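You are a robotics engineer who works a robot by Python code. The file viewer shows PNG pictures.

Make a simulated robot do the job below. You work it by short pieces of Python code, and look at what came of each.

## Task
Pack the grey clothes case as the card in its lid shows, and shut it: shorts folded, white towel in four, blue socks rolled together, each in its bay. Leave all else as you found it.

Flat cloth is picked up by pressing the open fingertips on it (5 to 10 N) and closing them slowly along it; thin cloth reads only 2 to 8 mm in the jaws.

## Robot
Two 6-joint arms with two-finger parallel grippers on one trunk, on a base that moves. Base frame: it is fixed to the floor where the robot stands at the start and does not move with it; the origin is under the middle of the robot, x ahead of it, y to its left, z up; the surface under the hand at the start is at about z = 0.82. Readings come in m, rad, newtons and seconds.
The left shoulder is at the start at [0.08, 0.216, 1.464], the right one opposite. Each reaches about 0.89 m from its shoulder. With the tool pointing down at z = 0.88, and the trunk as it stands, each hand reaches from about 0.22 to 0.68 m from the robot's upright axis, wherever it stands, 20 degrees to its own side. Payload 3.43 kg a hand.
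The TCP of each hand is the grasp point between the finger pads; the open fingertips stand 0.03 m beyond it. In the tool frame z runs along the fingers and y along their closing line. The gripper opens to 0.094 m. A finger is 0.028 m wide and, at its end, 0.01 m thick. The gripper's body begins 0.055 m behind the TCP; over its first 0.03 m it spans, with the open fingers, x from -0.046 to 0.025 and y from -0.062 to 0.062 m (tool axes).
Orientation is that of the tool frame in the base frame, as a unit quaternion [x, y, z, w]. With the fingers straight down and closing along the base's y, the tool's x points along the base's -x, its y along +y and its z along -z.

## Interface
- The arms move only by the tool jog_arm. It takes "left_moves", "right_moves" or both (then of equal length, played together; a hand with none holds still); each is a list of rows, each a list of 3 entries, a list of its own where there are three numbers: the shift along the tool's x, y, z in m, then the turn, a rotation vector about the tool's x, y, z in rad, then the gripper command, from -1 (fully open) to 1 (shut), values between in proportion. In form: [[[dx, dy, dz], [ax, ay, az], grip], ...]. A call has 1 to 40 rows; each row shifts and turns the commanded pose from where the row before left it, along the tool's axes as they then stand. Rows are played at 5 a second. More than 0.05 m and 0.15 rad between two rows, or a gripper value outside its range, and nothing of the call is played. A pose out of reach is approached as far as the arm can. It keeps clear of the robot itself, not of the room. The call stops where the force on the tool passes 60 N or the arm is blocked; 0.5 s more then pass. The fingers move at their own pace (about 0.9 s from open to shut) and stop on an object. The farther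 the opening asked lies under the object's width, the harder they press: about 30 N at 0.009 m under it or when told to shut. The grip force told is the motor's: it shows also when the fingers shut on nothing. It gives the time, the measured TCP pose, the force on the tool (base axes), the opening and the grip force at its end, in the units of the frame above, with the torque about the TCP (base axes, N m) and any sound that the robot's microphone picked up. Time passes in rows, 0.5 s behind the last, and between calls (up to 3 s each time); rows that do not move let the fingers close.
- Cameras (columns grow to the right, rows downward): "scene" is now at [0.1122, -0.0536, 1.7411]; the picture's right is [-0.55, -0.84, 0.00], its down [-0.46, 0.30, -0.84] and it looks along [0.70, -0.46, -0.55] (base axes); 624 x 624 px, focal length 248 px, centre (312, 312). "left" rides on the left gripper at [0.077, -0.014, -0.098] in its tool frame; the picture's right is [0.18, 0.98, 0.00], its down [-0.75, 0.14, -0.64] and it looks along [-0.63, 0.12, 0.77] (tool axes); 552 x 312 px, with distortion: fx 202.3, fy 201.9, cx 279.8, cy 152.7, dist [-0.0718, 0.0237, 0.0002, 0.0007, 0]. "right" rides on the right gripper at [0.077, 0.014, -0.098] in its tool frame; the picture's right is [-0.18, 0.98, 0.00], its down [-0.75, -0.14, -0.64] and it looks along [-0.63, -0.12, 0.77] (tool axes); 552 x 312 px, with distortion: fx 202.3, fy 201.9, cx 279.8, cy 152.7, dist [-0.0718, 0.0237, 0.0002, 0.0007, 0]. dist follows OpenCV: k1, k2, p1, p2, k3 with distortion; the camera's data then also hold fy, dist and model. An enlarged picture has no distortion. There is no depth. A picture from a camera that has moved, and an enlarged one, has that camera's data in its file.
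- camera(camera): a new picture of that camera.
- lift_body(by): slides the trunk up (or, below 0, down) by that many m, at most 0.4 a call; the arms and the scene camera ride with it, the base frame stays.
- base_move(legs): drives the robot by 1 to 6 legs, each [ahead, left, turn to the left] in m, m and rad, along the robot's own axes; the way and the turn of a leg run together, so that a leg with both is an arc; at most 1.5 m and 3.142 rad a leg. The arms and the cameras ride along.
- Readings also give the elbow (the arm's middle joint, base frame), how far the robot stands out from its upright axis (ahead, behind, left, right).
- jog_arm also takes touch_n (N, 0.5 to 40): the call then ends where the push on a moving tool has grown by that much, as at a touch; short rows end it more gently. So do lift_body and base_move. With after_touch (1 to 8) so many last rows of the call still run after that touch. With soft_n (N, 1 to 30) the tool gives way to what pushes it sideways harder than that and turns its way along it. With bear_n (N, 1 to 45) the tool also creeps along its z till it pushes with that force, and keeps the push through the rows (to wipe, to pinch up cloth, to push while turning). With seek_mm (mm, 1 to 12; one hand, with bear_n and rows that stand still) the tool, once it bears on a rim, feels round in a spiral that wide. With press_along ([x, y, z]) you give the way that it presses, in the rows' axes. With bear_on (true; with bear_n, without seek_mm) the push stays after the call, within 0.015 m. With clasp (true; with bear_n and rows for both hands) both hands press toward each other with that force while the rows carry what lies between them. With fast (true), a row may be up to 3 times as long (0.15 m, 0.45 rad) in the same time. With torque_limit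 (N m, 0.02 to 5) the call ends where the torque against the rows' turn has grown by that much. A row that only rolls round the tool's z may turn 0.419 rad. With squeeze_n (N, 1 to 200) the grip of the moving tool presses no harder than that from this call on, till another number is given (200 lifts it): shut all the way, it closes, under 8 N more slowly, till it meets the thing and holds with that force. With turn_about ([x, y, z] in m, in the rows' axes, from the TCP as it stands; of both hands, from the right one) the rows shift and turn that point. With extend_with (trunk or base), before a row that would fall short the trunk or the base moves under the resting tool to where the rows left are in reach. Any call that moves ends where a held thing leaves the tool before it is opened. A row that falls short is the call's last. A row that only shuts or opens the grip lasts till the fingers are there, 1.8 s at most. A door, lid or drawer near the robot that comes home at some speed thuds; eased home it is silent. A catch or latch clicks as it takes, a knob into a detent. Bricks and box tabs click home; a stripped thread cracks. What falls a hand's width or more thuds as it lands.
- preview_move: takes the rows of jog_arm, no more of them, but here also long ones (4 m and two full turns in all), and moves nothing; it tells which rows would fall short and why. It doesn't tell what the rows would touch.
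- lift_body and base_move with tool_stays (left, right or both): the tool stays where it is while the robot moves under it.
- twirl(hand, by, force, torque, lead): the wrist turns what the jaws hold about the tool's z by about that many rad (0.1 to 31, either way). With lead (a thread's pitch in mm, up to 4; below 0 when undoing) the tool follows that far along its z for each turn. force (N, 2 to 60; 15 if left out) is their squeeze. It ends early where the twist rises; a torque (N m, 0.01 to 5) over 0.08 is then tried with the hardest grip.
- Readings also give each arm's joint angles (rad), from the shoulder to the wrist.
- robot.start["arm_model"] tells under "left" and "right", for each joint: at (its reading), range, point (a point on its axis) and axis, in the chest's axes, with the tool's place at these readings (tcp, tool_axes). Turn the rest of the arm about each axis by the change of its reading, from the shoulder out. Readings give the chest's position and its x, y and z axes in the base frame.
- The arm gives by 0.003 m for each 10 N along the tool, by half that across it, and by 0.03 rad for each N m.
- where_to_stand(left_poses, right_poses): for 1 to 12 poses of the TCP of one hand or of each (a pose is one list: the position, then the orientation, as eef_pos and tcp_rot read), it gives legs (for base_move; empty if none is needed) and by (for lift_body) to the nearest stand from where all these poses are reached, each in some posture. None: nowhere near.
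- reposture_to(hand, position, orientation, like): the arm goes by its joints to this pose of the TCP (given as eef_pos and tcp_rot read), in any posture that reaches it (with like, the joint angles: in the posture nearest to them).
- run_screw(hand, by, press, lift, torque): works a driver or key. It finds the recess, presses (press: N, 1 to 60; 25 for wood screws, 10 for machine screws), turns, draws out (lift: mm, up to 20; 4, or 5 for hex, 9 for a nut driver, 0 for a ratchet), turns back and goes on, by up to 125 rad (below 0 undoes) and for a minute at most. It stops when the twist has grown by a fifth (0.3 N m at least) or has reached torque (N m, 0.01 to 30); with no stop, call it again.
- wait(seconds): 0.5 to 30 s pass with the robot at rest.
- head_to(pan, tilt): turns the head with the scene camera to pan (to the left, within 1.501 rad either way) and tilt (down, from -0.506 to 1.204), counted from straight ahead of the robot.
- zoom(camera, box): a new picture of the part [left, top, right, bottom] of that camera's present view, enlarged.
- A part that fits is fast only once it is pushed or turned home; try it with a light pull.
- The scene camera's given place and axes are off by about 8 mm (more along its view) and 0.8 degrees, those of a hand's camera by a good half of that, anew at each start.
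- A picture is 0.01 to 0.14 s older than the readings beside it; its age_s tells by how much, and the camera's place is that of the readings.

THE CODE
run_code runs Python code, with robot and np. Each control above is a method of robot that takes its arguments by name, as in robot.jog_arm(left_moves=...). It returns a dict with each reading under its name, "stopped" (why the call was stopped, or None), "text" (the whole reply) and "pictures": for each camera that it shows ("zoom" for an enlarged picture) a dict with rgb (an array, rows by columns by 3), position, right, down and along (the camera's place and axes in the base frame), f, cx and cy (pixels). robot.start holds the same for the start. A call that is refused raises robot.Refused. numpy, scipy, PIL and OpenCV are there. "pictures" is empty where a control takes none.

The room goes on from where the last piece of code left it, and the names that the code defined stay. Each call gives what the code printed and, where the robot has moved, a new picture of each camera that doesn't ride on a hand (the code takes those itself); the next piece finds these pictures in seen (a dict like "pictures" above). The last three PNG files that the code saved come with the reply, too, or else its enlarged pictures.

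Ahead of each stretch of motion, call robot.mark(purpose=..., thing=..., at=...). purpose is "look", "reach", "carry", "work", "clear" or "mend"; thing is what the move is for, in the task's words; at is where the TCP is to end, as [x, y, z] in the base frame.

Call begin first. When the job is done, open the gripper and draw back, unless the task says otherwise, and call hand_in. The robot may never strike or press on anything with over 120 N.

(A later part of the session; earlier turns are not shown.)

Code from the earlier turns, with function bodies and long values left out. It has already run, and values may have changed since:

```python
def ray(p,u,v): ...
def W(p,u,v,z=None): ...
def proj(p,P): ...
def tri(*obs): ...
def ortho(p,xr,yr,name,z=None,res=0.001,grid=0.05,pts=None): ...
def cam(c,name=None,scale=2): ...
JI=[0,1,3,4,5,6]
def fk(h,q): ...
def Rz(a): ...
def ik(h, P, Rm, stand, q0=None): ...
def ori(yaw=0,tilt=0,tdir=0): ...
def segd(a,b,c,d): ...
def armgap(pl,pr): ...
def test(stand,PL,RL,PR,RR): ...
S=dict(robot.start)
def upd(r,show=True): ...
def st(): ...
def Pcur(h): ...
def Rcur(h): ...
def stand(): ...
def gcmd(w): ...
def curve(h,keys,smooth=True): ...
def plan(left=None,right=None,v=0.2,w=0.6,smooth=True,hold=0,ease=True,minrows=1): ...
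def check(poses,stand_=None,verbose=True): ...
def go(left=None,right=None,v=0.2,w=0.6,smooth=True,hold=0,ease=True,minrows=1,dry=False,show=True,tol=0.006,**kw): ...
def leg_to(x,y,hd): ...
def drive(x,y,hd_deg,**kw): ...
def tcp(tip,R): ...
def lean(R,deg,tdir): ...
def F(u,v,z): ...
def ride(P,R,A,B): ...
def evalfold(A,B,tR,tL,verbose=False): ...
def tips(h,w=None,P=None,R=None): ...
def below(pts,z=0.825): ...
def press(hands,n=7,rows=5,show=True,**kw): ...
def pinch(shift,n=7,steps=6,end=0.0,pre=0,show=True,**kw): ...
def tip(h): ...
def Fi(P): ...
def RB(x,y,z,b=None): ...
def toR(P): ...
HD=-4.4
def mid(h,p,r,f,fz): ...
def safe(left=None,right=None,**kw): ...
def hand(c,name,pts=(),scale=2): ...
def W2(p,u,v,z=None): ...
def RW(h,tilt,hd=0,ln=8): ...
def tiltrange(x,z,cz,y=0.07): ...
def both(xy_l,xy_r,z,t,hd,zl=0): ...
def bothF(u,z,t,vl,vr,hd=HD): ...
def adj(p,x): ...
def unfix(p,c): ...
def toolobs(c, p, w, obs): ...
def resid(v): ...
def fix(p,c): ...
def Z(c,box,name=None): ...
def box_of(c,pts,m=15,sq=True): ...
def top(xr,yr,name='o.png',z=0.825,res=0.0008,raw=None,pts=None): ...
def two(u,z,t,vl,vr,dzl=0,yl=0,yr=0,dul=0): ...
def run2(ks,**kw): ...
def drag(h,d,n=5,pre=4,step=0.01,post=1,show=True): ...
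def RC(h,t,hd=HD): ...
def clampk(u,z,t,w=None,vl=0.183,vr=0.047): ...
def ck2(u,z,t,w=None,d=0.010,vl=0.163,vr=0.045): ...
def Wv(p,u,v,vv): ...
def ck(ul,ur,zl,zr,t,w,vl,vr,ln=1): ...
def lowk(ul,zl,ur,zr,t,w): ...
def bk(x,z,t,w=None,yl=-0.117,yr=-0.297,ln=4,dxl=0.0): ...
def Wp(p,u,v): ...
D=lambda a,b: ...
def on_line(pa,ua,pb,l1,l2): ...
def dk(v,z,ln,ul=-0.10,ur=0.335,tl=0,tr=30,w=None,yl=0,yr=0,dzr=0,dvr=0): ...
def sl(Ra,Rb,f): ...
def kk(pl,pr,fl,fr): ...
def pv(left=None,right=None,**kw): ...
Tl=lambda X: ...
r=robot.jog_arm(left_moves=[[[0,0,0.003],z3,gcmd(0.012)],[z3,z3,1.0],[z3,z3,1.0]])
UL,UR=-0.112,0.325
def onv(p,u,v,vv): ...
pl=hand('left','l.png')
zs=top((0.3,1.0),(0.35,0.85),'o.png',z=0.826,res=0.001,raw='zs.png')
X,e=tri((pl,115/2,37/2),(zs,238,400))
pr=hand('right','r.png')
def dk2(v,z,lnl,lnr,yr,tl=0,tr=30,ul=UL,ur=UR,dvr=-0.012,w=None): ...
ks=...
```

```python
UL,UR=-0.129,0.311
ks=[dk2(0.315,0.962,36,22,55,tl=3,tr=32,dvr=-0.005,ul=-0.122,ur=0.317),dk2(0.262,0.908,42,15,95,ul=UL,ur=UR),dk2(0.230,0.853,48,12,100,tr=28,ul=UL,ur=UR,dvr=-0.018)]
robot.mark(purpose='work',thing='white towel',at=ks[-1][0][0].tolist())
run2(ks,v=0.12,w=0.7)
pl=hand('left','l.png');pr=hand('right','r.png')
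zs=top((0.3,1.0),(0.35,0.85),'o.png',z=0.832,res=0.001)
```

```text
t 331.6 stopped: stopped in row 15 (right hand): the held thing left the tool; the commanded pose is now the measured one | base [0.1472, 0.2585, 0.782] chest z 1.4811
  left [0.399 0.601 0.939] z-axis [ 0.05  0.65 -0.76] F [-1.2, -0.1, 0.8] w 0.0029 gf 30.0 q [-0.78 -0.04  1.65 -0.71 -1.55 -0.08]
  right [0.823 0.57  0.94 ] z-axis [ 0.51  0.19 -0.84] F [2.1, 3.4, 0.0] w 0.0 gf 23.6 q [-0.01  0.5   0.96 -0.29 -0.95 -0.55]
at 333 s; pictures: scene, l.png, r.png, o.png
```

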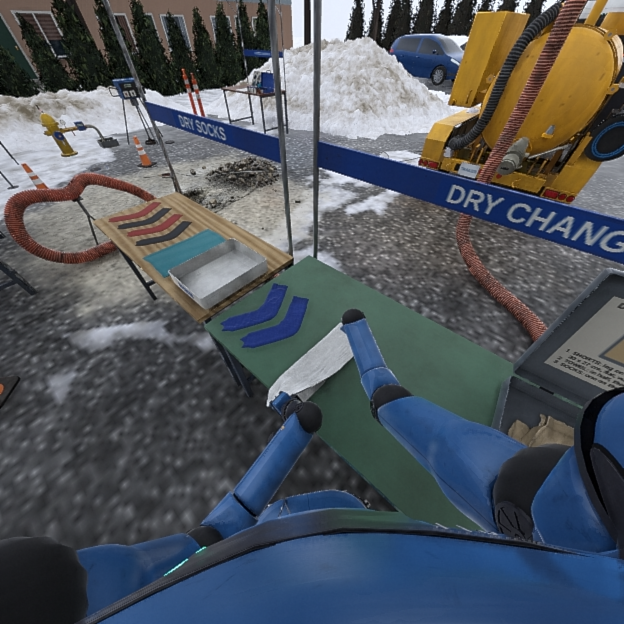

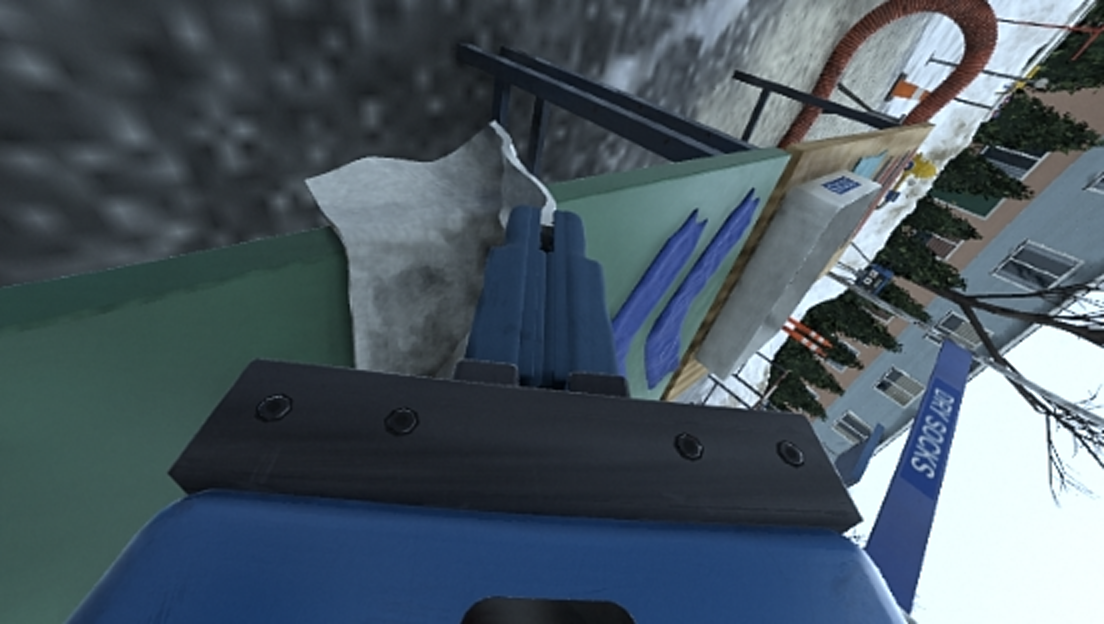

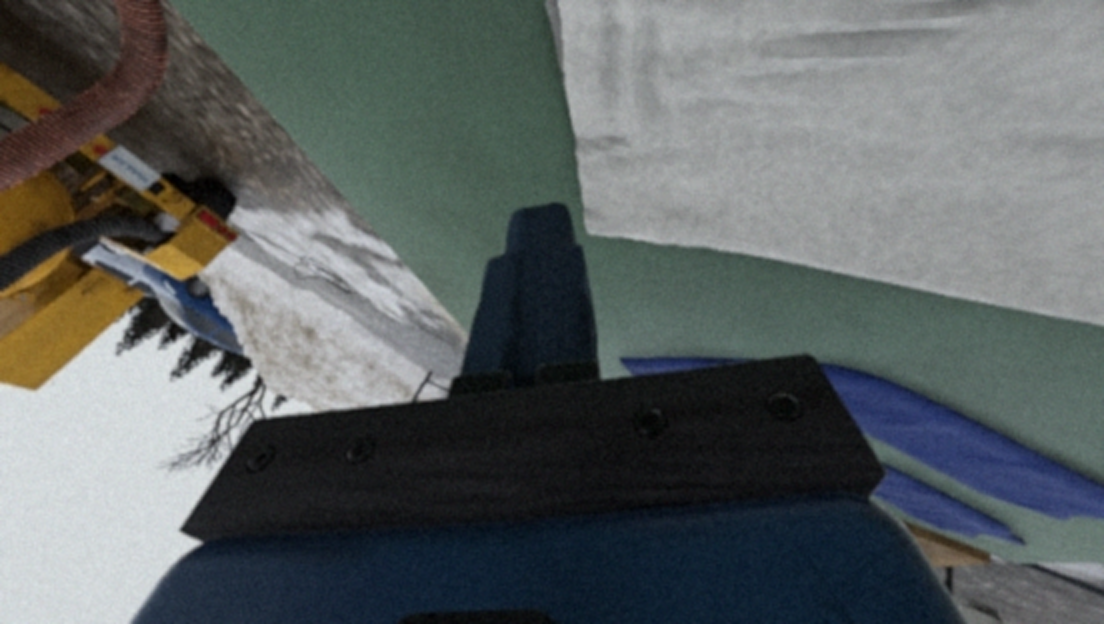

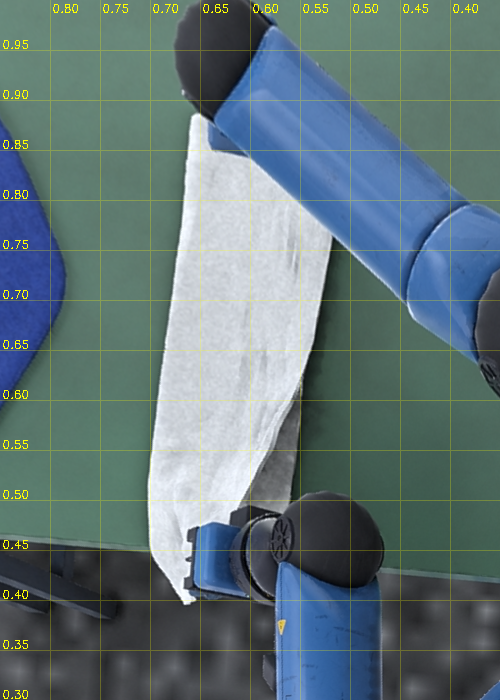

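```python
kl=dk2(0.226,0.846,50,12,100,ul=UL)[0]
Rr=lean(ori(HD+90),30,HD+20)
kr=(tcp(F(0.20,0.07,0.98),Rr),Rr,0.04)
robot.mark(purpose='work',thing='white towel',at=kl[0].tolist())
safe([kl],[kr],v=0.14,w=0.7)
pl=hand('left','l.png')
zs=top((0.3,1.0),(0.35,0.85),'o.png',z=0.832,res=0.001,raw='zs.png')
```

```text
t 335.2 stopped: None | base [0.1472, 0.2585, 0.782] chest z 1.4811
  left [0.395 0.557 0.865] z-axis [ 0.06  0.76 -0.64] F [-0.1, -0.5, 2.3] w 0.0029 gf 29.5 q [-0.98  0.02  1.27 -0.87 -1.48  0.29]
  right [0.698 0.396 1.006] z-axis [ 0.49  0.13 -0.86] F [1.0, 1.0, -0.1] w 0.0406 gf 0.1 q [ 0.09 -0.08  1.98 -0.21 -1.41 -0.81]
at 335 s; pictures: scene, l.png, zs.png, o.png
```

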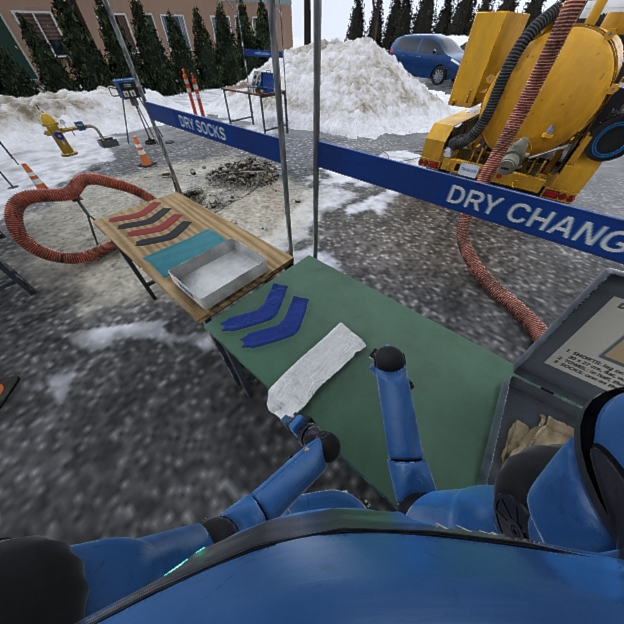

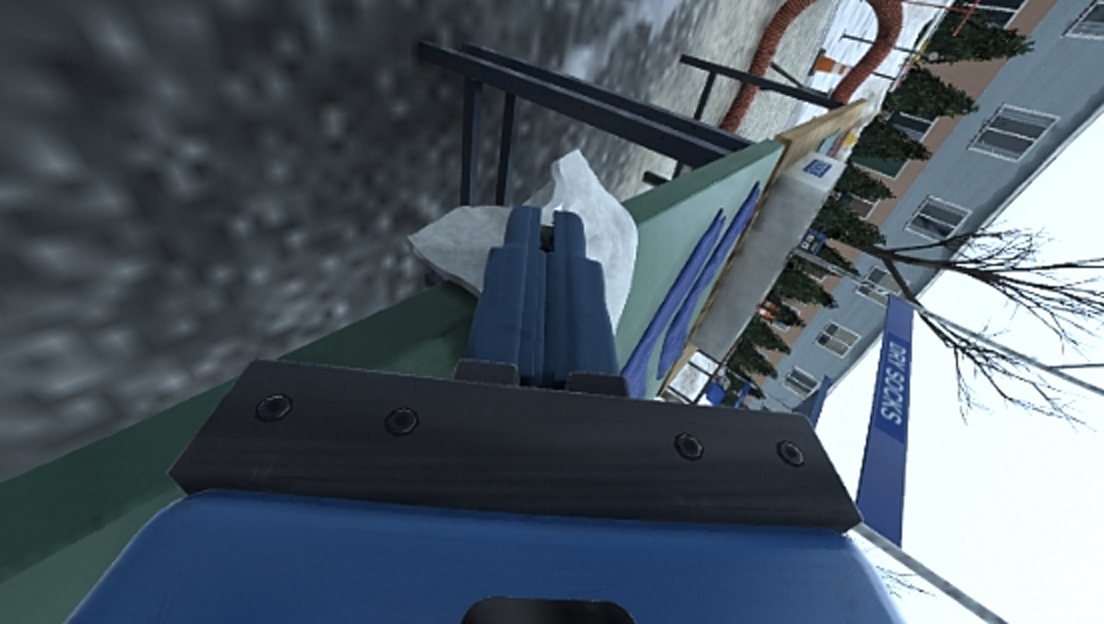

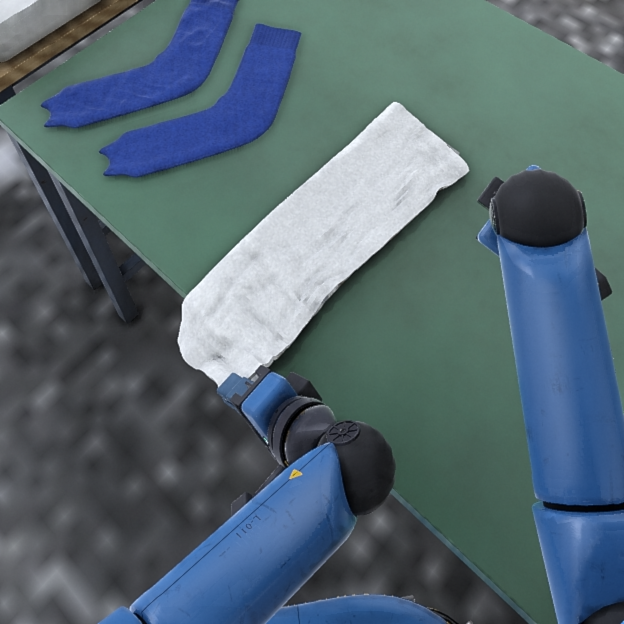

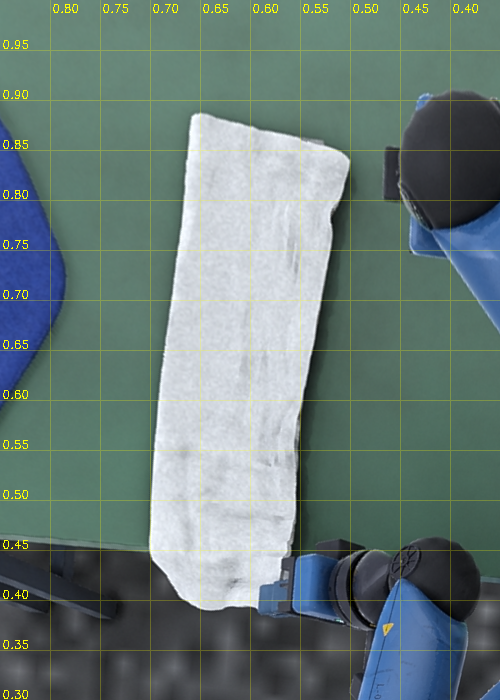

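```python
X,e=tri((pl,570/2,152/2),(zs,187,365));print('fold corner',Fi(X),e)
qL0=[-0.3,0.0,0,1.5,0,0.3,-1.5];qR0=[0.3,0.0,0,1.5,0,0.3,1.5]
for ub in(-0.55,-0.62,-0.7):
  for cz in(1.40,1.3,1.2):
    b=F(ub,0.28,0);s=(b[0],b[1],np.radians(HD),cz);o=[]
    for kl,kr in [ck(-0.09,-0.09,0.82,0.82,90,0,0.33,0.23,12),ck(-0.17,-0.17,0.80,0.80,90,0,0.33,0.23,12)]:
        ql,el,pl_=ik('left',kl[0],kl[1],s,qL0);qr,er,pr_=ik('right',kr[0],kr[1],s,qR0)
        o.append('%.3f %.3f gap %.2f %s'%(el,er,armgap(pl_,pr_),ql[JI].round(1)))
    print(ub,cz,o)
print(kl[1].round(2))
```

```text
fold corner [-0.136  0.296  0.802] [0.001217969684402738, 0.0012179696844025268]
-0.55 1.4 ['0.000 0.000 gap 0.11 [-0.7 -0.2  1.2  0.7  0.8 -2.1]', '0.000 0.000 gap 0.11 [-1.  -0.3  1.1  1.   1.  -2.2]']
-0.55 1.3 ['0.000 0.000 gap 0.11 [-0.7 -0.4  1.7  1.   0.5 -2.5]', '0.000 0.000 gap 0.11 [-1.  -0.5  1.6  1.2  0.9 -2.6]']
-0.55 1.2 ['0.006 0.000 gap 0.11 [-0.7 -0.5  2.   1.4  0.4 -3. ]', '0.000 0.000 gap 0.11 [-1.  -0.6  2.   1.4  0.8 -3. ]']
-0.62 1.4 ['0.000 0.000 gap 0.11 [-0.5 -0.1  1.   0.5  0.7 -1.9]', '0.000 0.000 gap 0.11 [-0.7 -0.2  1.   0.7  0.8 -2.1]']
-0.62 1.3 ['0.000 0.000 gap 0.11 [-0.5 -0.2  1.5  0.8  0.4 -2.4]', '0.000 0.000 gap 0.11 [-0.7 -0.4  1.6  1.   0.6 -2.4]']
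-0.62 1.2 ['0.009 0.000 gap 0.11 [-0.5 -0.3  1.9  1.4  0.3 -3. ]', '0.000 0.000 gap 0.11 [-0.7 -0.5  2.   1.4  0.5 -3. ]']
-0.7 1.4 ['0.000 0.000 gap 0.11 [-0.4  0.2  0.7  0.3  0.7 -1.8]', '0.000 0.000 gap 0.11 [-0.5 -0.   0.9  0.4  0.8 -1.9]']
-0.7 1.3 ['0.000 0.000 gap 0.11 [-0.4 -0.   1.3  0.6  0.3 -2.1]', '0.000 0.000 gap 0.11 [-0.5 -0.2  1.4  0.7  0.4 -2.2]']
-0.7 1.2 ['0.000 0.000 gap 0.11 [-0.4 -0.1  1.7 -1.2 -0.2 -0.4]', '0.002 0.000 gap 0.11 [-0.5 -0.3  1.8  1.4  0.3 -3. ]']
[[ 0.28  0.    0.96]
 [ 0.96 -0.   -0.28]
 [-0.    1.   -0.  ]]
at 335 s; pictures: none, as the robot has not moved
```

```python
hd=np.degrees(stand()[2])
R=Rcur('left');P=Pcur('left')
aL=RW('left',60,hd,12);aR=RW('right',60,hd,12)
kL=[(P,R,0.02),(P-0.05*R[:,2]+np.array([0,-0.01,0.0]),R,0.045),(tcp(RB(0.42,0.11,0.99),aL),aL,0.085)]
Pr=Pcur('right');Rr=Rcur('right');e_=tcp(RB(0.42,-0.11,0.99),aR)
kR=[(Pr,Rr,None),(Pr*0.85+0.15*e_,sl(Rr,aR,0.15),0.05),(e_,aR,0.085)]
go(kL,kR,v=0.18,w=0.7,dry=True)
```

```text
left rows 11 max err 0.000 at 3 min elbow z 1.12 max dq 0.46 end q [-0.38 -0.57  2.09 -0.27 -0.49 -1.14]
right rows 11 max err 0.000 at 0 min elbow z 1.12 max dq 0.12 end q [-0.38 -0.57  2.09 -0.27 -0.49 -1.15]
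min arm gap 0.17 at 4
left hand would fall short: row 3 (row 3: the arm would meet the robot's body; short by 0.042 m and 0.0 rad; another posture of the arm reaches the last pose; with extend_with the robot looks for a place from which the rows are in reach)
at 335 s; pictures: scene
```

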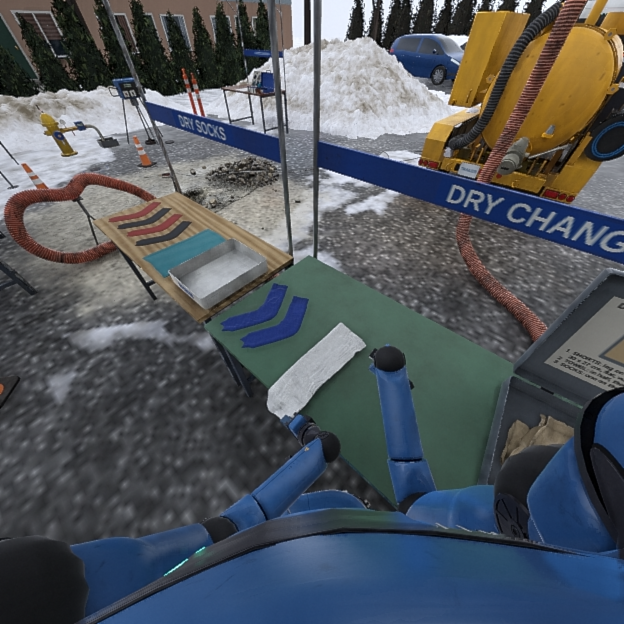

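```python
kL=[(P,R,0.025),(P+np.array([0.0,-0.012,0.05]),sl(R,aL,0.15),0.05),(tcp(RB(0.45,0.11,1.0),aL),aL,0.085)]
e_=tcp(RB(0.45,-0.11,1.0),aR)
kR=[(Pr,Rr,None),(Pr*0.85+0.15*e_,sl(Rr,aR,0.15),0.05),(e_,aR,0.085)]
robot.mark(purpose='clear',thing='white towel',at=kL[-1][0].tolist())
safe(kL,kR,v=0.14,w=0.6)
b=F(-0.62,0.275,0)
robot.mark(purpose='reach',thing='white towel',at=F(-0.2,0.33,0.92).tolist())
drive(b[0],b[1],HD)
upd(robot.lift_body(by=-0.08),True)
```

```text
t 339.5 stopped: None | base [0.1472, 0.2585, 0.782] chest z 1.4811
  left [0.367 0.64  1.016] z-axis [ 0.75  0.45 -0.49] F [-3.6, -0.6, -1.6] w 0.0858 gf 0.0 q [-0.34 -0.48  2.08 -0.17 -0.55 -1.26]
  right [0.529 0.476 1.014] z-axis [ 0.45  0.75 -0.49] F [0.7, 1.9, 0.0] w 0.0854 gf 0.1 q [-0.3  -0.48  2.08 -0.08 -0.55 -1.35]
t 343.0 stopped: None | base [-0.0952, 0.6688, -0.08] chest z 1.4811
  left [0.341 0.751 1.016] z-axis [ 0.83 -0.27 -0.49] F [-3.3, 1.7, 0.1] w 0.0858 gf 0.1 q [-0.34 -0.48  2.08 -0.17 -0.55 -1.26]
  right [0.323 0.52  1.015] z-axis [ 0.86  0.15 -0.49] F [1.1, 0.4, -0.7] w 0.0854 gf 0.0 q [-0.29 -0.48  2.09 -0.08 -0.55 -1.36]
t 344.5 stopped: None | base [-0.0952, 0.6683, -0.08] chest z 1.4017
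  left [0.341 0.75  0.936] z-axis [ 0.83 -0.27 -0.49] F [-2.2, 0.3, -1.2] w 0.0858 gf 0.1 q [-0.34 -0.48  2.08 -0.16 -0.55 -1.26]
  right [0.323 0.519 0.935] z-axis [ 0.86  0.15 -0.49] F [1.7, 0.2, -2.2] w 0.0854 gf 0.0 q [-0.3  -0.48  2.09 -0.08 -0.55 -1.35]
at 345 s; pictures: scene
```

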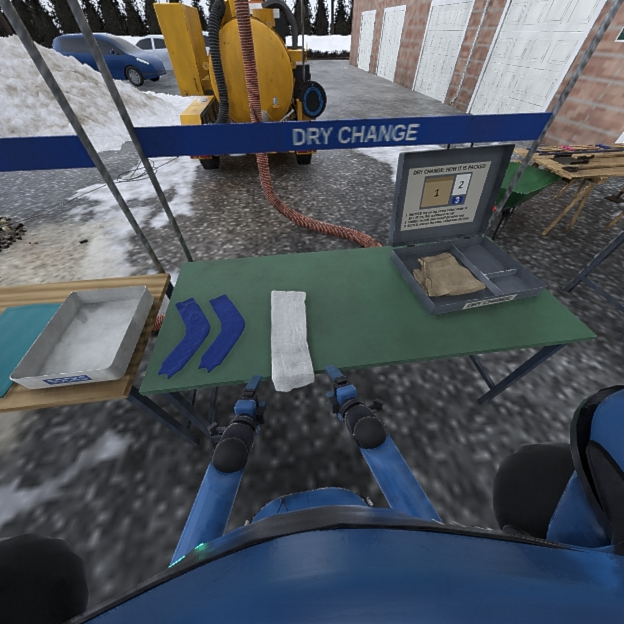

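```python
zs=Z('scene',[255,345,335,415],'zs.png')
pl=hand('left','l.png');pr=hand('right','r.png')
```

```text
at 345 s; pictures: zs.png, l.png, r.png
```

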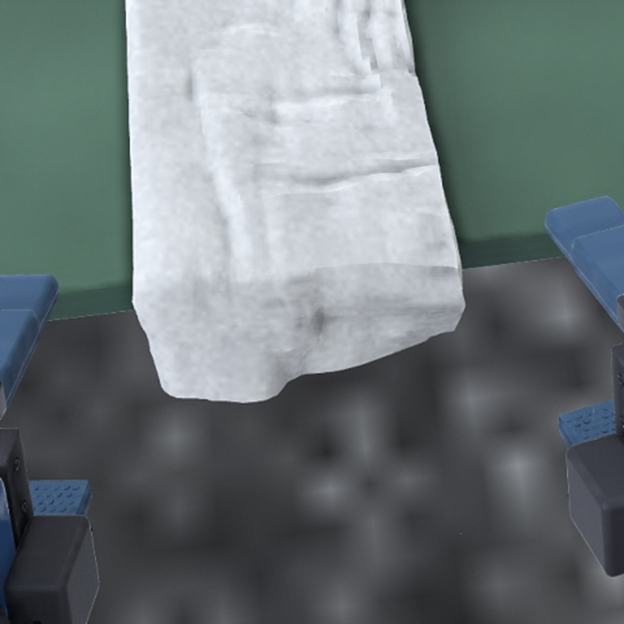

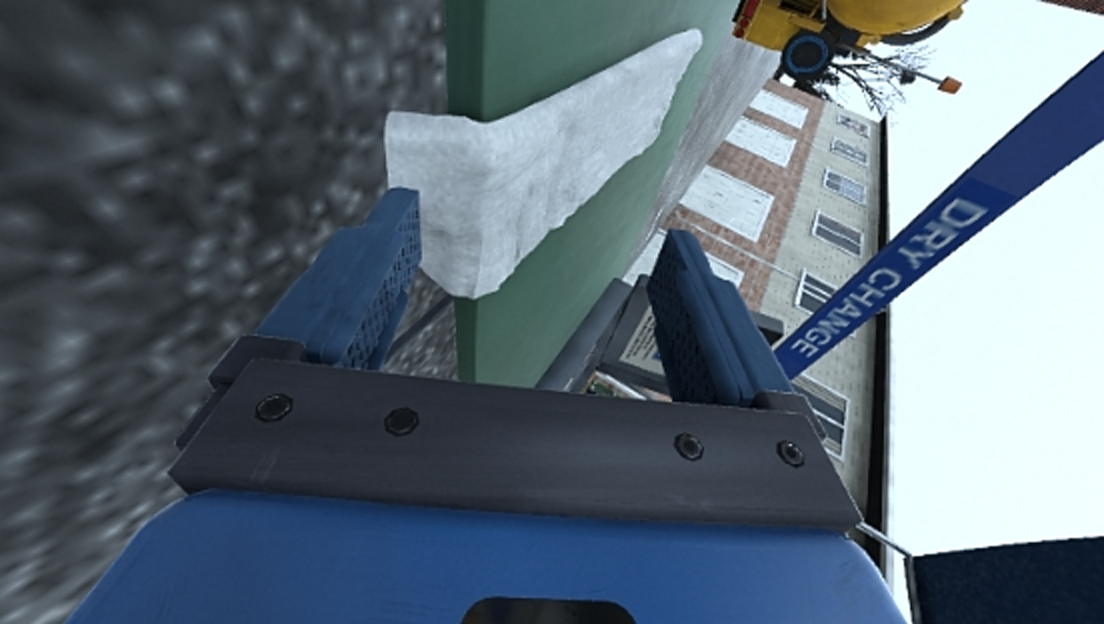

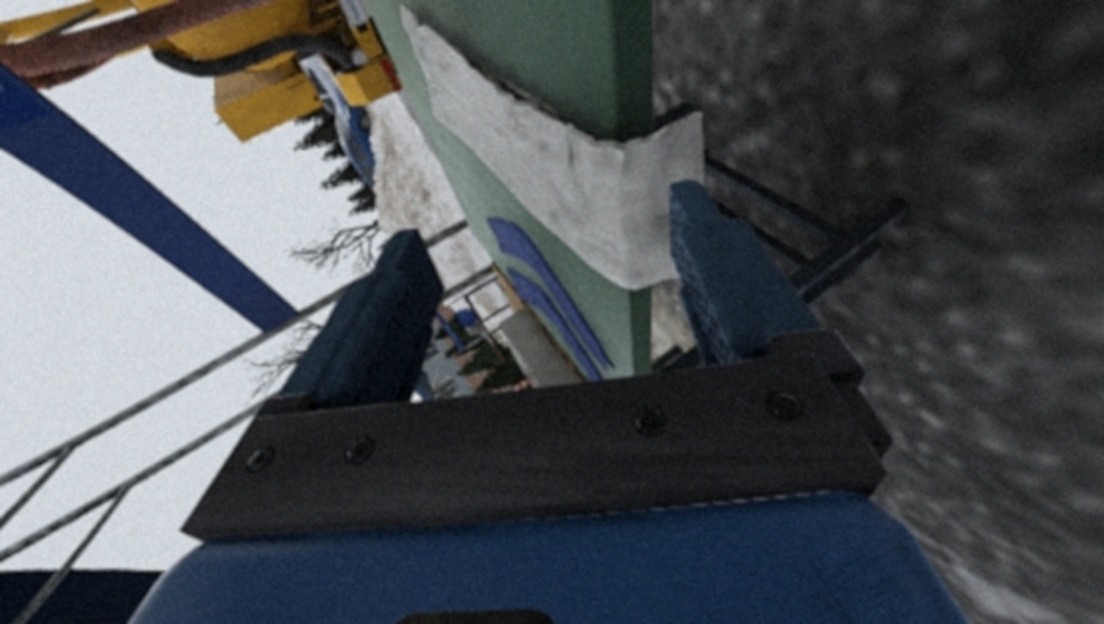

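```python
X,e=tri((pl,388/2,113/2),(zs,168,395));print('fold corner',Fi(X).round(3),e)
X,e=tri((pr,701/2,112/2),(zs,456,331));print('open corner',Fi(X).round(3),e)
X,e=tri((pl,487/2,121/2),(zs,133,292));print('left at edge',Fi(X).round(3),e)
X,e=tri((pr,620/2,141/2),(zs,458,245));print('right at edge',Fi(X).round(3),e)
print('edge top',[Fi(W(zs,*uv,0.82)).round(3) for uv in[(90,292),(500,237)]],[Fi(W2(pl,*uv,0.82)).round(3) for uv in[(485,50),(474,350)]],[Fi(W2(pr,*uv,0.82)).round(3) for uv in[(612,50),(630,330)]])
for uv in[(240,402),(290,380),(350,366),(410,346)]:
    print(uv,[Fi(W(zs,*uv,z)).round(3) for z in(0.78,0.76)])
za=Z('left',[170,35,290,160],'zl.png');zr=Z('right',[270,35,390,160],'zr.png')
```

```text
fold corner [-0.109  0.349  0.766] [0.0028409168384685916, 0.002840916838468457]
open corner [-0.101  0.208  0.77 ] [0.00010201118834102616, 0.00010201118834105172]
left at edge [-0.084  0.358  0.824] [0.002900584696365318, 0.0029005846963653156]
right at edge [-0.088  0.206  0.826] [0.0024023422339080553, 0.002402342233907994]
edge top [array([-0.081,  0.377,  0.82 ]), array([-0.081,  0.184,  0.82 ])] [array([-0.08 ,  0.398,  0.82 ]), array([-0.082,  0.087,  0.82 ])] [array([-0.081,  0.159,  0.82 ]), array([-0.078,  0.435,  0.82 ])]
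(240, 402) [array([-0.127,  0.314,  0.78 ]), array([-0.117,  0.315,  0.76 ])]
(290, 380) [array([-0.119,  0.289,  0.78 ]), array([-0.11,  0.29,  0.76])]
(350, 366) [array([-0.116,  0.261,  0.78 ]), array([-0.107,  0.261,  0.76 ])]
(410, 346) [array([-0.11 ,  0.231,  0.78 ]), array([-0.101,  0.23 ,  0.76 ])]
at 345 s; pictures: zl.png, zr.png
```

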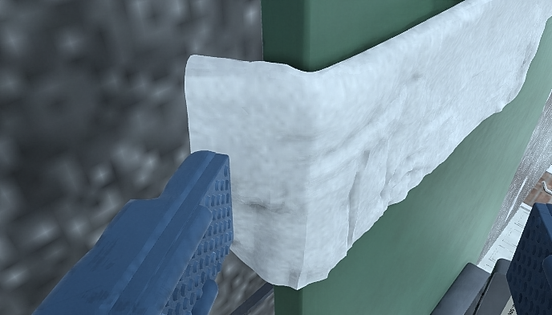

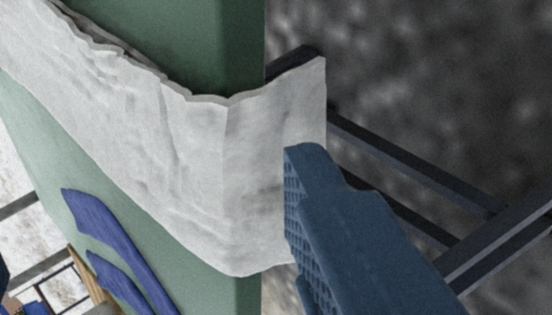

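```python
VL,VR=0.334,0.226
def sc(ut,zl,w,t=95,ln=12,dul=-0.004):
    "ut, zl: place of the lower fingertip's pad face"
    o=[]
    for h,v,du in(('left',VL,dul),('right',VR,0)):
        R=RW(h,t,HD,ln);y=R[:,1]*np.sign(R[2,1])
        o.append((tcp(F(ut+du,v,zl)+y*w/2,R),R,w))
    return tuple(o)
ks=[sc(-0.15,0.752,0.092,t=88),sc(-0.072,0.752,0.092),sc(-0.073,0.770,0.092),sc(-0.088,0.784,0.08),sc(-0.100,0.80,0.06),sc(-0.104,0.818,0.03)]
go([k[0] for k in ks],[k[1] for k in ks],v=0.12,dry=True)
```

```text
left rows 15 max err 0.001 at 10 min elbow z 1.04 max dq 0.72 end q [-0.48 -0.08  0.99 -2.76 -0.79  1.25]
right rows 15 max err 0.000 at 13 min elbow z 1.04 max dq 0.72 end q [-0.51 -0.06  0.96 -2.73 -0.8   1.23]
min arm gap 0.12 at 8
every row is in reach
at 345 s; pictures: scene
```

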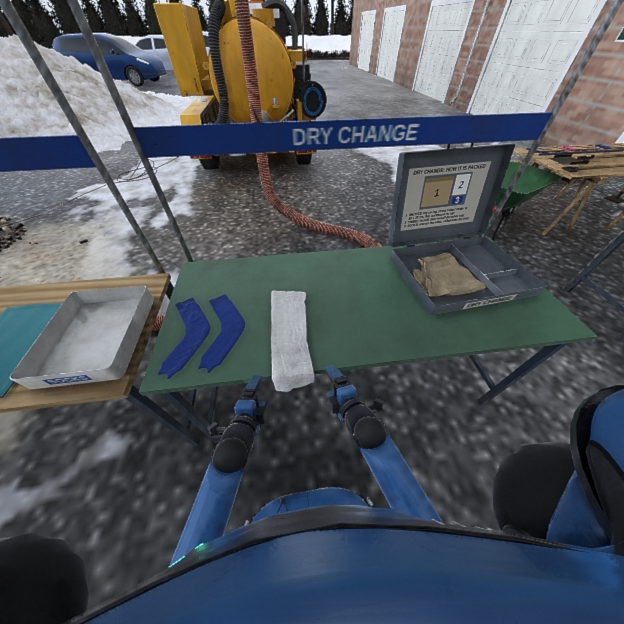

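```python
robot.mark(purpose='reach',thing='white towel',at=ks[1][0][0].tolist())
run2([sc(-0.165,0.775,0.092,t=84),sc(-0.125,0.750,0.092,t=92)],v=0.09,w=0.3,squeeze_n=200)
za=Z('left',[180,20,400,170],'zl.png');zr=Z('right',[160,20,380,170],'zr.png')
```

```text
t 347.2 stopped: None | base [-0.0952, 0.6683, -0.08] chest z 1.4017
  left [0.375 0.696 0.794] z-axis [ 0.96 -0.28  0.04] F [-2.3, 0.8, 0.5] w 0.0918 gf 0.0 q [-0.54 -0.05  0.83 -2.71 -0.88  1.26]
  right [0.37  0.576 0.795] z-axis [0.99 0.13 0.03] F [5.7, 0.6, -2.8] w 0.0915 gf 0.1 q [-0.55 -0.05  0.84 -2.69 -0.86  1.24]
at 347 s; pictures: scene, zl.png, zr.png
```

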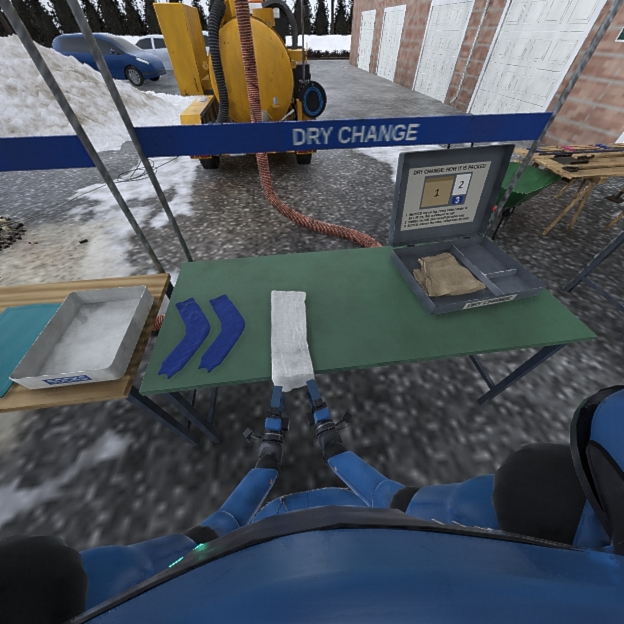

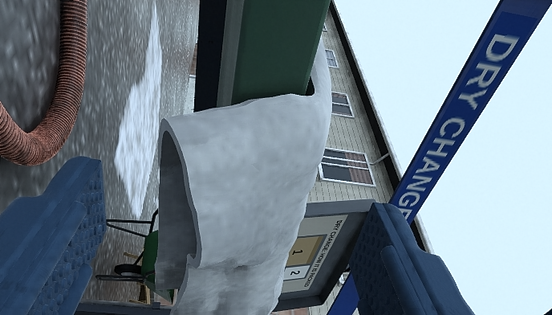

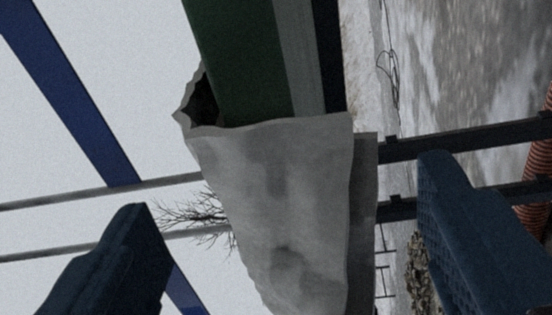

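```python
print('top corner',onv(zr,352,113,0.208).round(3),'low corner',[onv(zr,376,133,vv).round(3) for vv in(0.205,0.215,0.225)])
print('left fold',onv(za,162,122,0.349).round(3),'inner',[onv(za,158,200,vv).round(3) for vv in(0.33,0.31)],'outer',onv(za,195,230,0.32).round(3))
def onu(p,u,v,uu):
    o,d=ray(p,u,v);o_=Fi(o);d_=Fi(o+d)-o_;return o_+d_*(uu-o_[0])/d_[0]
print('table underside',onu(zr,283,50,-0.081).round(3),'frame bottom',[onu(zr,343,50,uu).round(3) for uu in(-0.06,-0.04)],'frame top',Fi(W(zr,316,50,0.792)).round(3))
print([Fi(x).round(3) for h in('left','right') for x in tips(h)])
```

```text
top corner [-0.102  0.208  0.769] low corner [array([-0.121,  0.205,  0.763]), array([-0.106,  0.215,  0.762]), array([-0.091,  0.225,  0.76 ])]
left fold [-0.1    0.349  0.764] inner [array([-0.121,  0.33 ,  0.766]), array([-0.1  ,  0.31 ,  0.763])] outer [-0.125  0.32   0.78 ]
table underside [-0.081  0.192  0.79 ] frame bottom [array([-0.06 ,  0.205,  0.769]), array([-0.04 ,  0.214,  0.768])] frame top [0.554 0.463 0.792]
[array([-0.129,  0.334,  0.75 ]), array([-0.132,  0.333,  0.841]), array([-0.128,  0.226,  0.842]), array([-0.125,  0.225,  0.75 ])]
at 347 s; pictures: none, as the robot has not moved
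```

```python
ks=[sc(-0.070,0.750,0.092,dul=0),sc(-0.071,0.767,0.092,dul=-0.001),sc(-0.087,0.783,0.082,dul=-0.002),sc(-0.098,0.80,0.064,dul=-0.002),sc(-0.102,0.816,0.04,dul=-0.002,t=92)]
robot.mark(purpose='reach',thing='white towel',at=ks[-1][0][0].tolist())
run2(ks,v=0.05,w=0.3)
za=Z('left',[180,20,400,170],'zl.png');zr=Z('right',[160,20,380,170],'zr.png');zs=Z('scene',[255,345,335,415],'zs.png')
```

```text
t 350.5 stopped: None | base [-0.0952, 0.6683, -0.08] chest z 1.4017
  left [0.4   0.695 0.836] z-axis [ 0.96 -0.28  0.03] F [-2.1, 1.3, -1.5] w 0.04 gf 0.1 q [-0.48 -0.12  1.09 -2.69 -0.67  1.2 ]
  right [0.393 0.574 0.834] z-axis [0.99 0.13 0.03] F [3.6, 0.3, -3.2] w 0.0397 gf 0.1 q [-0.5  -0.1   1.07 -2.67 -0.69  1.18]
at 350 s; pictures: scene, zl.png, zr.png, zs.png
```

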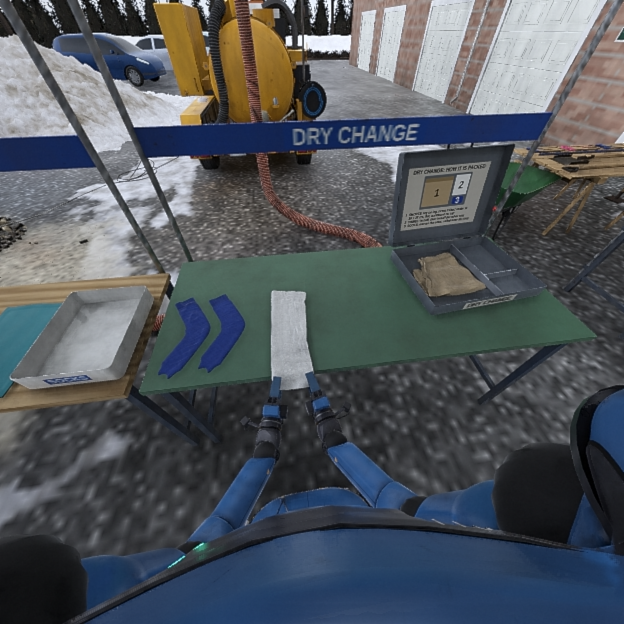

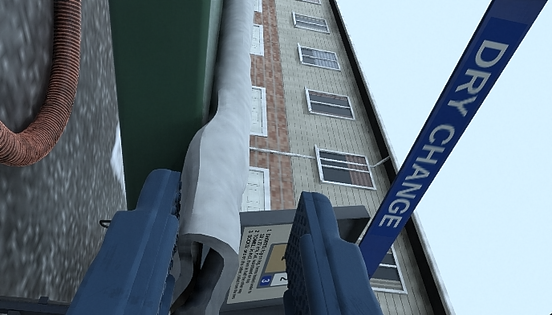

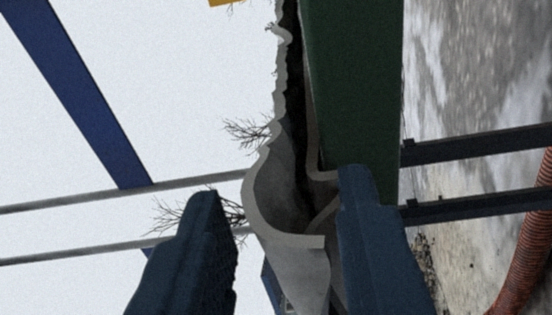

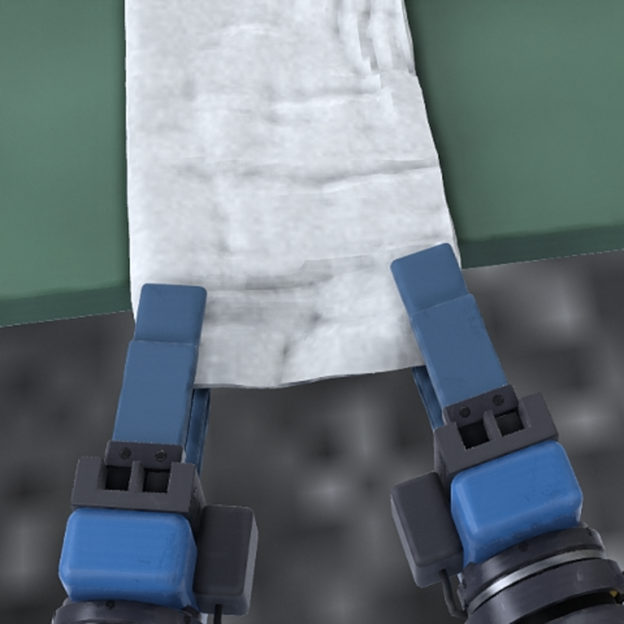

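```python
run2([sc(-0.101,0.820,0.0,dul=-0.002,t=92)],v=0.05,hold=3,minrows=4)
za=Z('left',[200,40,360,150],'zl.png');zr=Z('right',[200,40,360,150],'zr.png')
```

```text
t 351.9 stopped: None | base [-0.0953, 0.6683, -0.08] chest z 1.4017
  left [0.403 0.695 0.818] z-axis [ 0.96 -0.28  0.03] F [-3.2, 2.1, 2.8] w 0.0074 gf 29.6 q [-0.48 -0.06  0.97 -2.74 -0.74  1.25]
  right [0.396 0.575 0.819] z-axis [0.99 0.14 0.04] F [2.0, 1.4, -0.9] w 0.0093 gf 29.7 q [-0.49 -0.06  0.96 -2.73 -0.75  1.25]
at 352 s; pictures: scene, zl.png, zr.png
```

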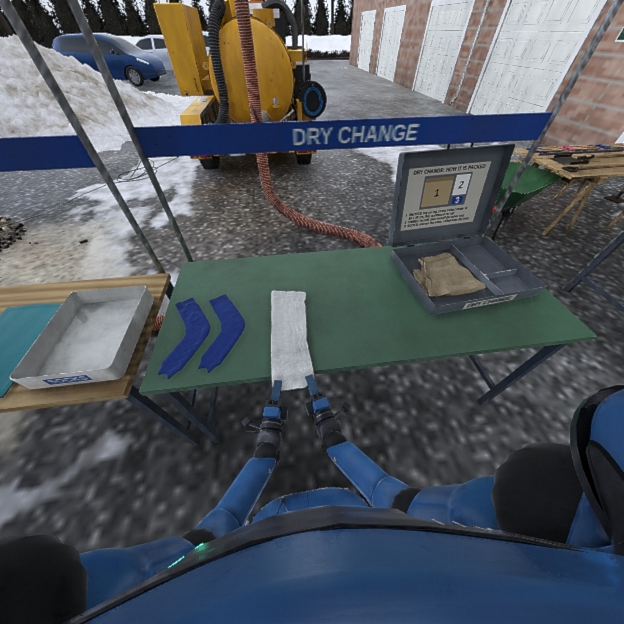

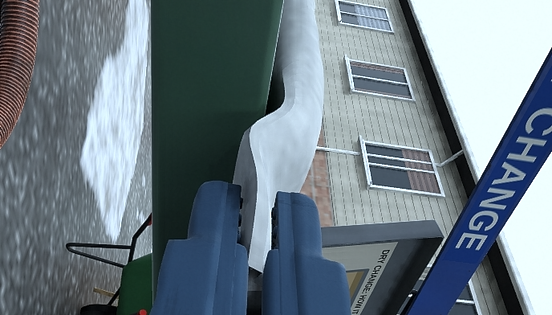

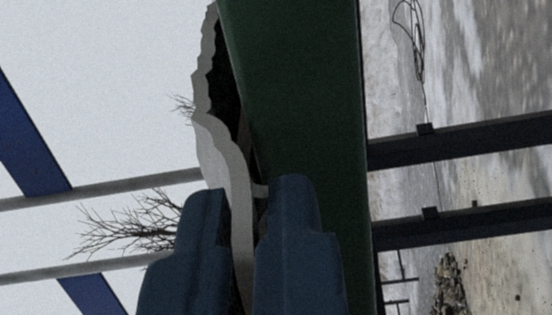

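```python
zb=Z('scene',[230,460,390,545],'zb.png');zl=Z('scene',[450,320,600,420],'zleg.png')
print({k:v for k,v in S.items() if 'out' in k or 'stand' in k})
print(r['text'][-900:])
```

```text
{'stands out': [0.53, 0.35, 0.33, 0.36], "left joints allow a turn about the tool's z of": [4.189, -1.745], "right joints allow a turn about the tool's z of": [1.745, -4.189]}
orce: [-3.19, -1.09, -0.78]
left_torque: [0.0, -0.58, 0.31]
left_grip_width: 0.0029
left_grip_force: 30.1
left_joint angles: [-0.41, 0.482, 0.0, 0.941, 0.944, -0.944, -1.312]
left_elbow: [0.234, 0.541, 1.177]
right_eef_pos: [0.7585, 0.5643, 1.4151]
right_tcp_rot: [-0.297, 0.805, 0.18, 0.481]
right_force: [0.5, 2.5, -3.2]
right_mean force: [0.47, 2.53, -3.24]
right_torque: [0.31, -0.31, -0.36]
right_grip_width: 0.0026
right_grip_force: 16.4
right_joint angles: [-0.028, 0.679, 0.0, 2.143, -0.089, -1.744, 0.037]
right_elbow: [0.528, 0.348, 1.222]
left joints allow a turn about the tool's z of: [1.571, -4.189]
trunk travel left (down, up): [-0.813, 0.027]
robot x, y, heading: [0.1472, 0.2585, 0.782]
stands out: [0.68, 0.35, 0.37, 0.34]
chest position: [0.1432, 0.259, 1.4811]
chest axes: [[0.709, 0.7052, -0.0003], [-0.7052, 0.709, 0.0001], [0.0003, 0.0002, 1.0]]
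head pan, tilt: [-0.15, 0.852]
at 352 s; pictures: zb.png, zleg.png
```

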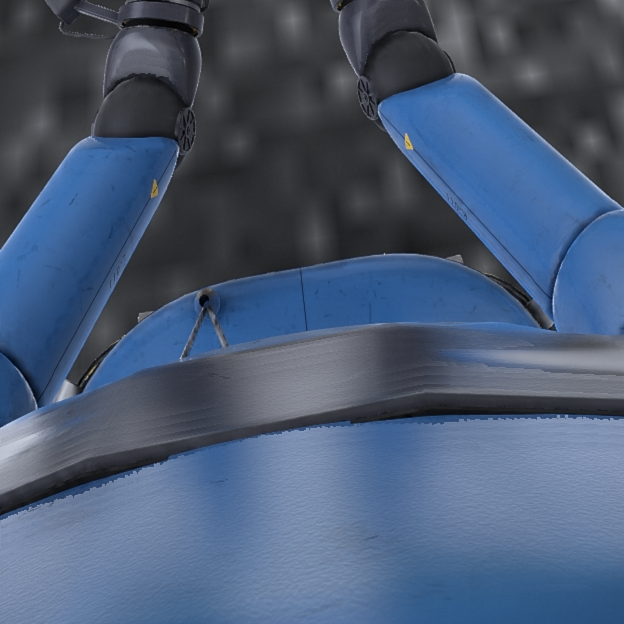

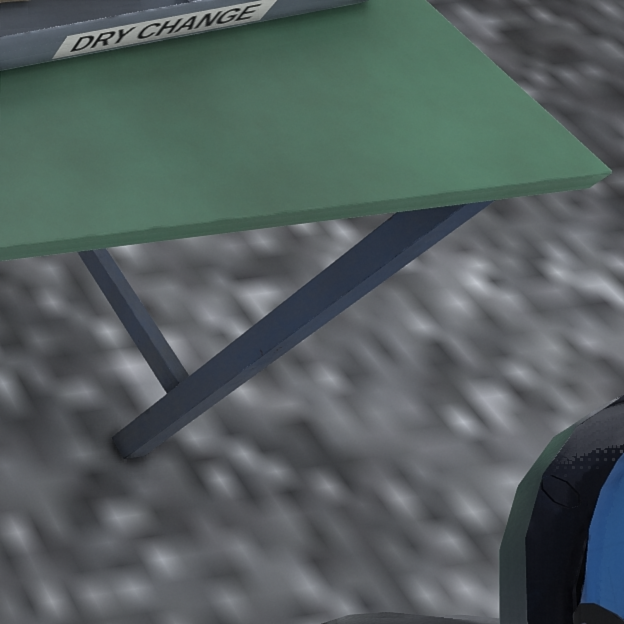

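```python
print('leg foot',W(zl,124,460,0.0).round(3),W(zl,112,443,0.0).round(3),W(zl,140,456,0).round(3))
sb=stand()
for z in(0.15,0.3):
    print(z,[ (Rz(sb[2]).T@(W(zb,*uv,z)-np.array([sb[0],sb[1],0])))[:2].round(2).tolist() for uv in[(65,385),(100,355),(140,315),(200,288),(300,266),(400,253),(460,257),(520,290),(550,322)]])
YL,YR=-0.414,-0.522
def b2(x,z,t,w=None,dy=0,ln=12): return bk(x,z,t,w,YL+dy,YR+dy,ln)
for s in[(0.17,-0.21,-13,1.35),(0.17,-0.24,-13,1.35),(0.175,-0.24,-15,1.38),(0.17,-0.24,-10,1.40)]:
    s_=(s[0],s[1],np.radians(s[2]),s[3]);o=[];ql=[-0.3,0,0,2,0,-0.6,-1.3];qr=[-0.3,0,0,2,0,-0.6,-1.3]
    for kl,kr in[b2(0.76,1.30,70),b2(0.95,1.08,75),b2(0.86,0.98,60),b2(0.80,0.86,45)]:
        ql,el,pl_=ik('left',kl[0],kl[1],s_,ql);qr,er,pr_=ik('right',kr[0],kr[1],s_,qr)
        print(s,'%.3f %.3f gap %.2f'%(el,er,armgap(pl_,pr_)),ql[JI].round(1),qr[JI].round(1))
    d=Rz(s_[2]).T@np.array([0.38-s[0],-0.58-s[1],0]);print('  leg',d.round(2))
```

```text
leg foot [ 0.383 -0.562  0.   ] [ 0.412 -0.561  0.   ] [ 0.383 -0.591 -0.   ]
0.15 [[0.19, 0.29], [0.21, 0.25], [0.24, 0.21], [0.26, 0.13], [0.26, 0.0], [0.26, -0.12], [0.24, -0.2], [0.2, -0.26], [0.16, -0.29]]
0.3 [[0.18, 0.26], [0.2, 0.23], [0.23, 0.18], [0.24, 0.12], [0.25, 0.0], [0.24, -0.11], [0.23, -0.18], [0.19, -0.24], [0.16, -0.26]]
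(0.17, -0.21, -13, 1.35) 0.000 0.000 gap 0.12 [-0.7  0.7  2.  -0.7 -1.6 -1.2] [ 0.1  0.6  2.2  0.6 -1.7 -1.6]
(0.17, -0.21, -13, 1.35) 0.000 0.000 gap 0.12 [-0.5  0.6  1.3 -0.7 -0.7 -0.8] [ 0.   0.6  1.3  0.7 -0.7 -2.2]
(0.17, -0.21, -13, 1.35) 0.000 0.000 gap 0.12 [-0.5  0.4  1.4 -0.6 -0.9 -0.8] [ 0.1  0.4  1.5  0.5 -1.  -2.1]
(0.17, -0.21, -13, 1.35) 0.000 0.000 gap 0.12 [-0.6  0.4  1.3 -0.4 -1.  -0.8] [ 0.1  0.3  1.4  0.5 -1.1 -2. ]
  leg [ 0.29 -0.31  0.  ]
(0.17, -0.24, -13, 1.35) 0.000 0.000 gap 0.12 [-0.7  0.7  2.1 -0.6 -1.6 -1.3] [ 0.1  0.6  2.3  0.5 -1.7 -1.6]
(0.17, -0.24, -13, 1.35) 0.000 0.000 gap 0.12 [-0.4  0.6  1.4 -0.6 -0.7 -0.9] [-0.   0.6  1.3  0.6 -0.7 -2.1]
(0.17, -0.24, -13, 1.35) 0.000 0.000 gap 0.12 [-0.5  0.4  1.5 -0.5 -1.  -0.9] [-0.   0.4  1.6  0.5 -1.  -2. ]
(0.17, -0.24, -13, 1.35) 0.000 0.000 gap 0.12 [-0.5  0.3  1.4 -0.4 -1.  -0.8] [ 0.   0.3  1.5  0.4 -1.  -2. ]
  leg [ 0.28 -0.28  0.  ]
(0.175, -0.24, -15, 1.38) 0.000 0.000 gap 0.12 [-0.7  0.6  2.1 -0.7 -1.6 -1.2] [ 0.   0.6  2.2  0.5 -1.6 -1.7]
(0.175, -0.24, -15, 1.38) 0.000 0.000 gap 0.12 [-0.4  0.5  1.4 -0.7 -0.7 -0.9] [-0.1  0.6  1.3  0.7 -0.7 -2.2]
(0.175, -0.24, -15, 1.38) 0.000 0.000 gap 0.12 [-0.5  0.3  1.5 -0.5 -0.9 -0.8] [-0.   0.3  1.5  0.5 -0.9 -2. ]
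(0.175, -0.24, -15, 1.38) 0.000 0.000 gap 0.12 [-0.5  0.3  1.3 -0.4 -0.9 -0.8] [-0.   0.3  1.4  0.5 -0.9 -2. ]
  leg [ 0.29 -0.28  0.  ]
(0.17, -0.24, -10, 1.4) 0.000 0.000 gap 0.12 [-0.7  0.6  2.1 -0.6 -1.5 -1.2] [ 0.1  0.5  2.3  0.5 -1.6 -1.7]
(0.17, -0.24, -10, 1.4) 0.000 0.000 gap 0.12 [-0.5  0.6  1.2 -0.8 -0.6 -0.7] [ 0.   0.5  1.3  0.7 -0.6 -2.2]
(0.17, -0.24, -10, 1.4) 0.000 0.000 gap 0.12 [-0.5  0.4  1.3 -0.6 -0.8 -0.8] [ 0.1  0.3  1.5  0.6 -0.9 -2.1]
(0.17, -0.24, -10, 1.4) 0.000 0.000 gap 0.12 [-0.6  0.4  1.2 -0.4 -0.8 -0.7] [ 0.1  0.2  1.3  0.5 -0.9 -2.1]
  leg [ 0.27 -0.3   0.  ]
at 352 s; pictures: none, as the robot has not moved
```

```python
def c2(u,z,t,w=None,dv=0): return ck(u-0.002,u,z,z,t,w,VL+dv,VR+dv,12)
robot.mark(purpose='carry',thing='white towel',at=c2(-0.04,0.97,70)[0][0].tolist())
run2([c2(-0.102,0.85,88),c2(-0.04,0.97,68)],v=0.1,w=0.25)
pl=hand('left','l.png');pr=hand('right','r.png')
```

```text
t 354.7 stopped: None | base [-0.0953, 0.6683, -0.08] chest z 1.4017
  left [0.464 0.69  0.981] z-axis [ 0.89 -0.28 -0.36] F [-3.6, 0.9, -2.0] w 0.0074 gf 30.6 q [-0.37 -0.13  1.87 -0.25 -0.55 -1.22]
  right [0.458 0.568 0.981] z-axis [ 0.92  0.13 -0.36] F [2.2, 1.0, -2.1] w 0.007 gf 23.7 q [-0.37 -0.12  1.86 -0.26 -0.57 -1.2 ]
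at 355 s; pictures: scene, l.png, r.png
```

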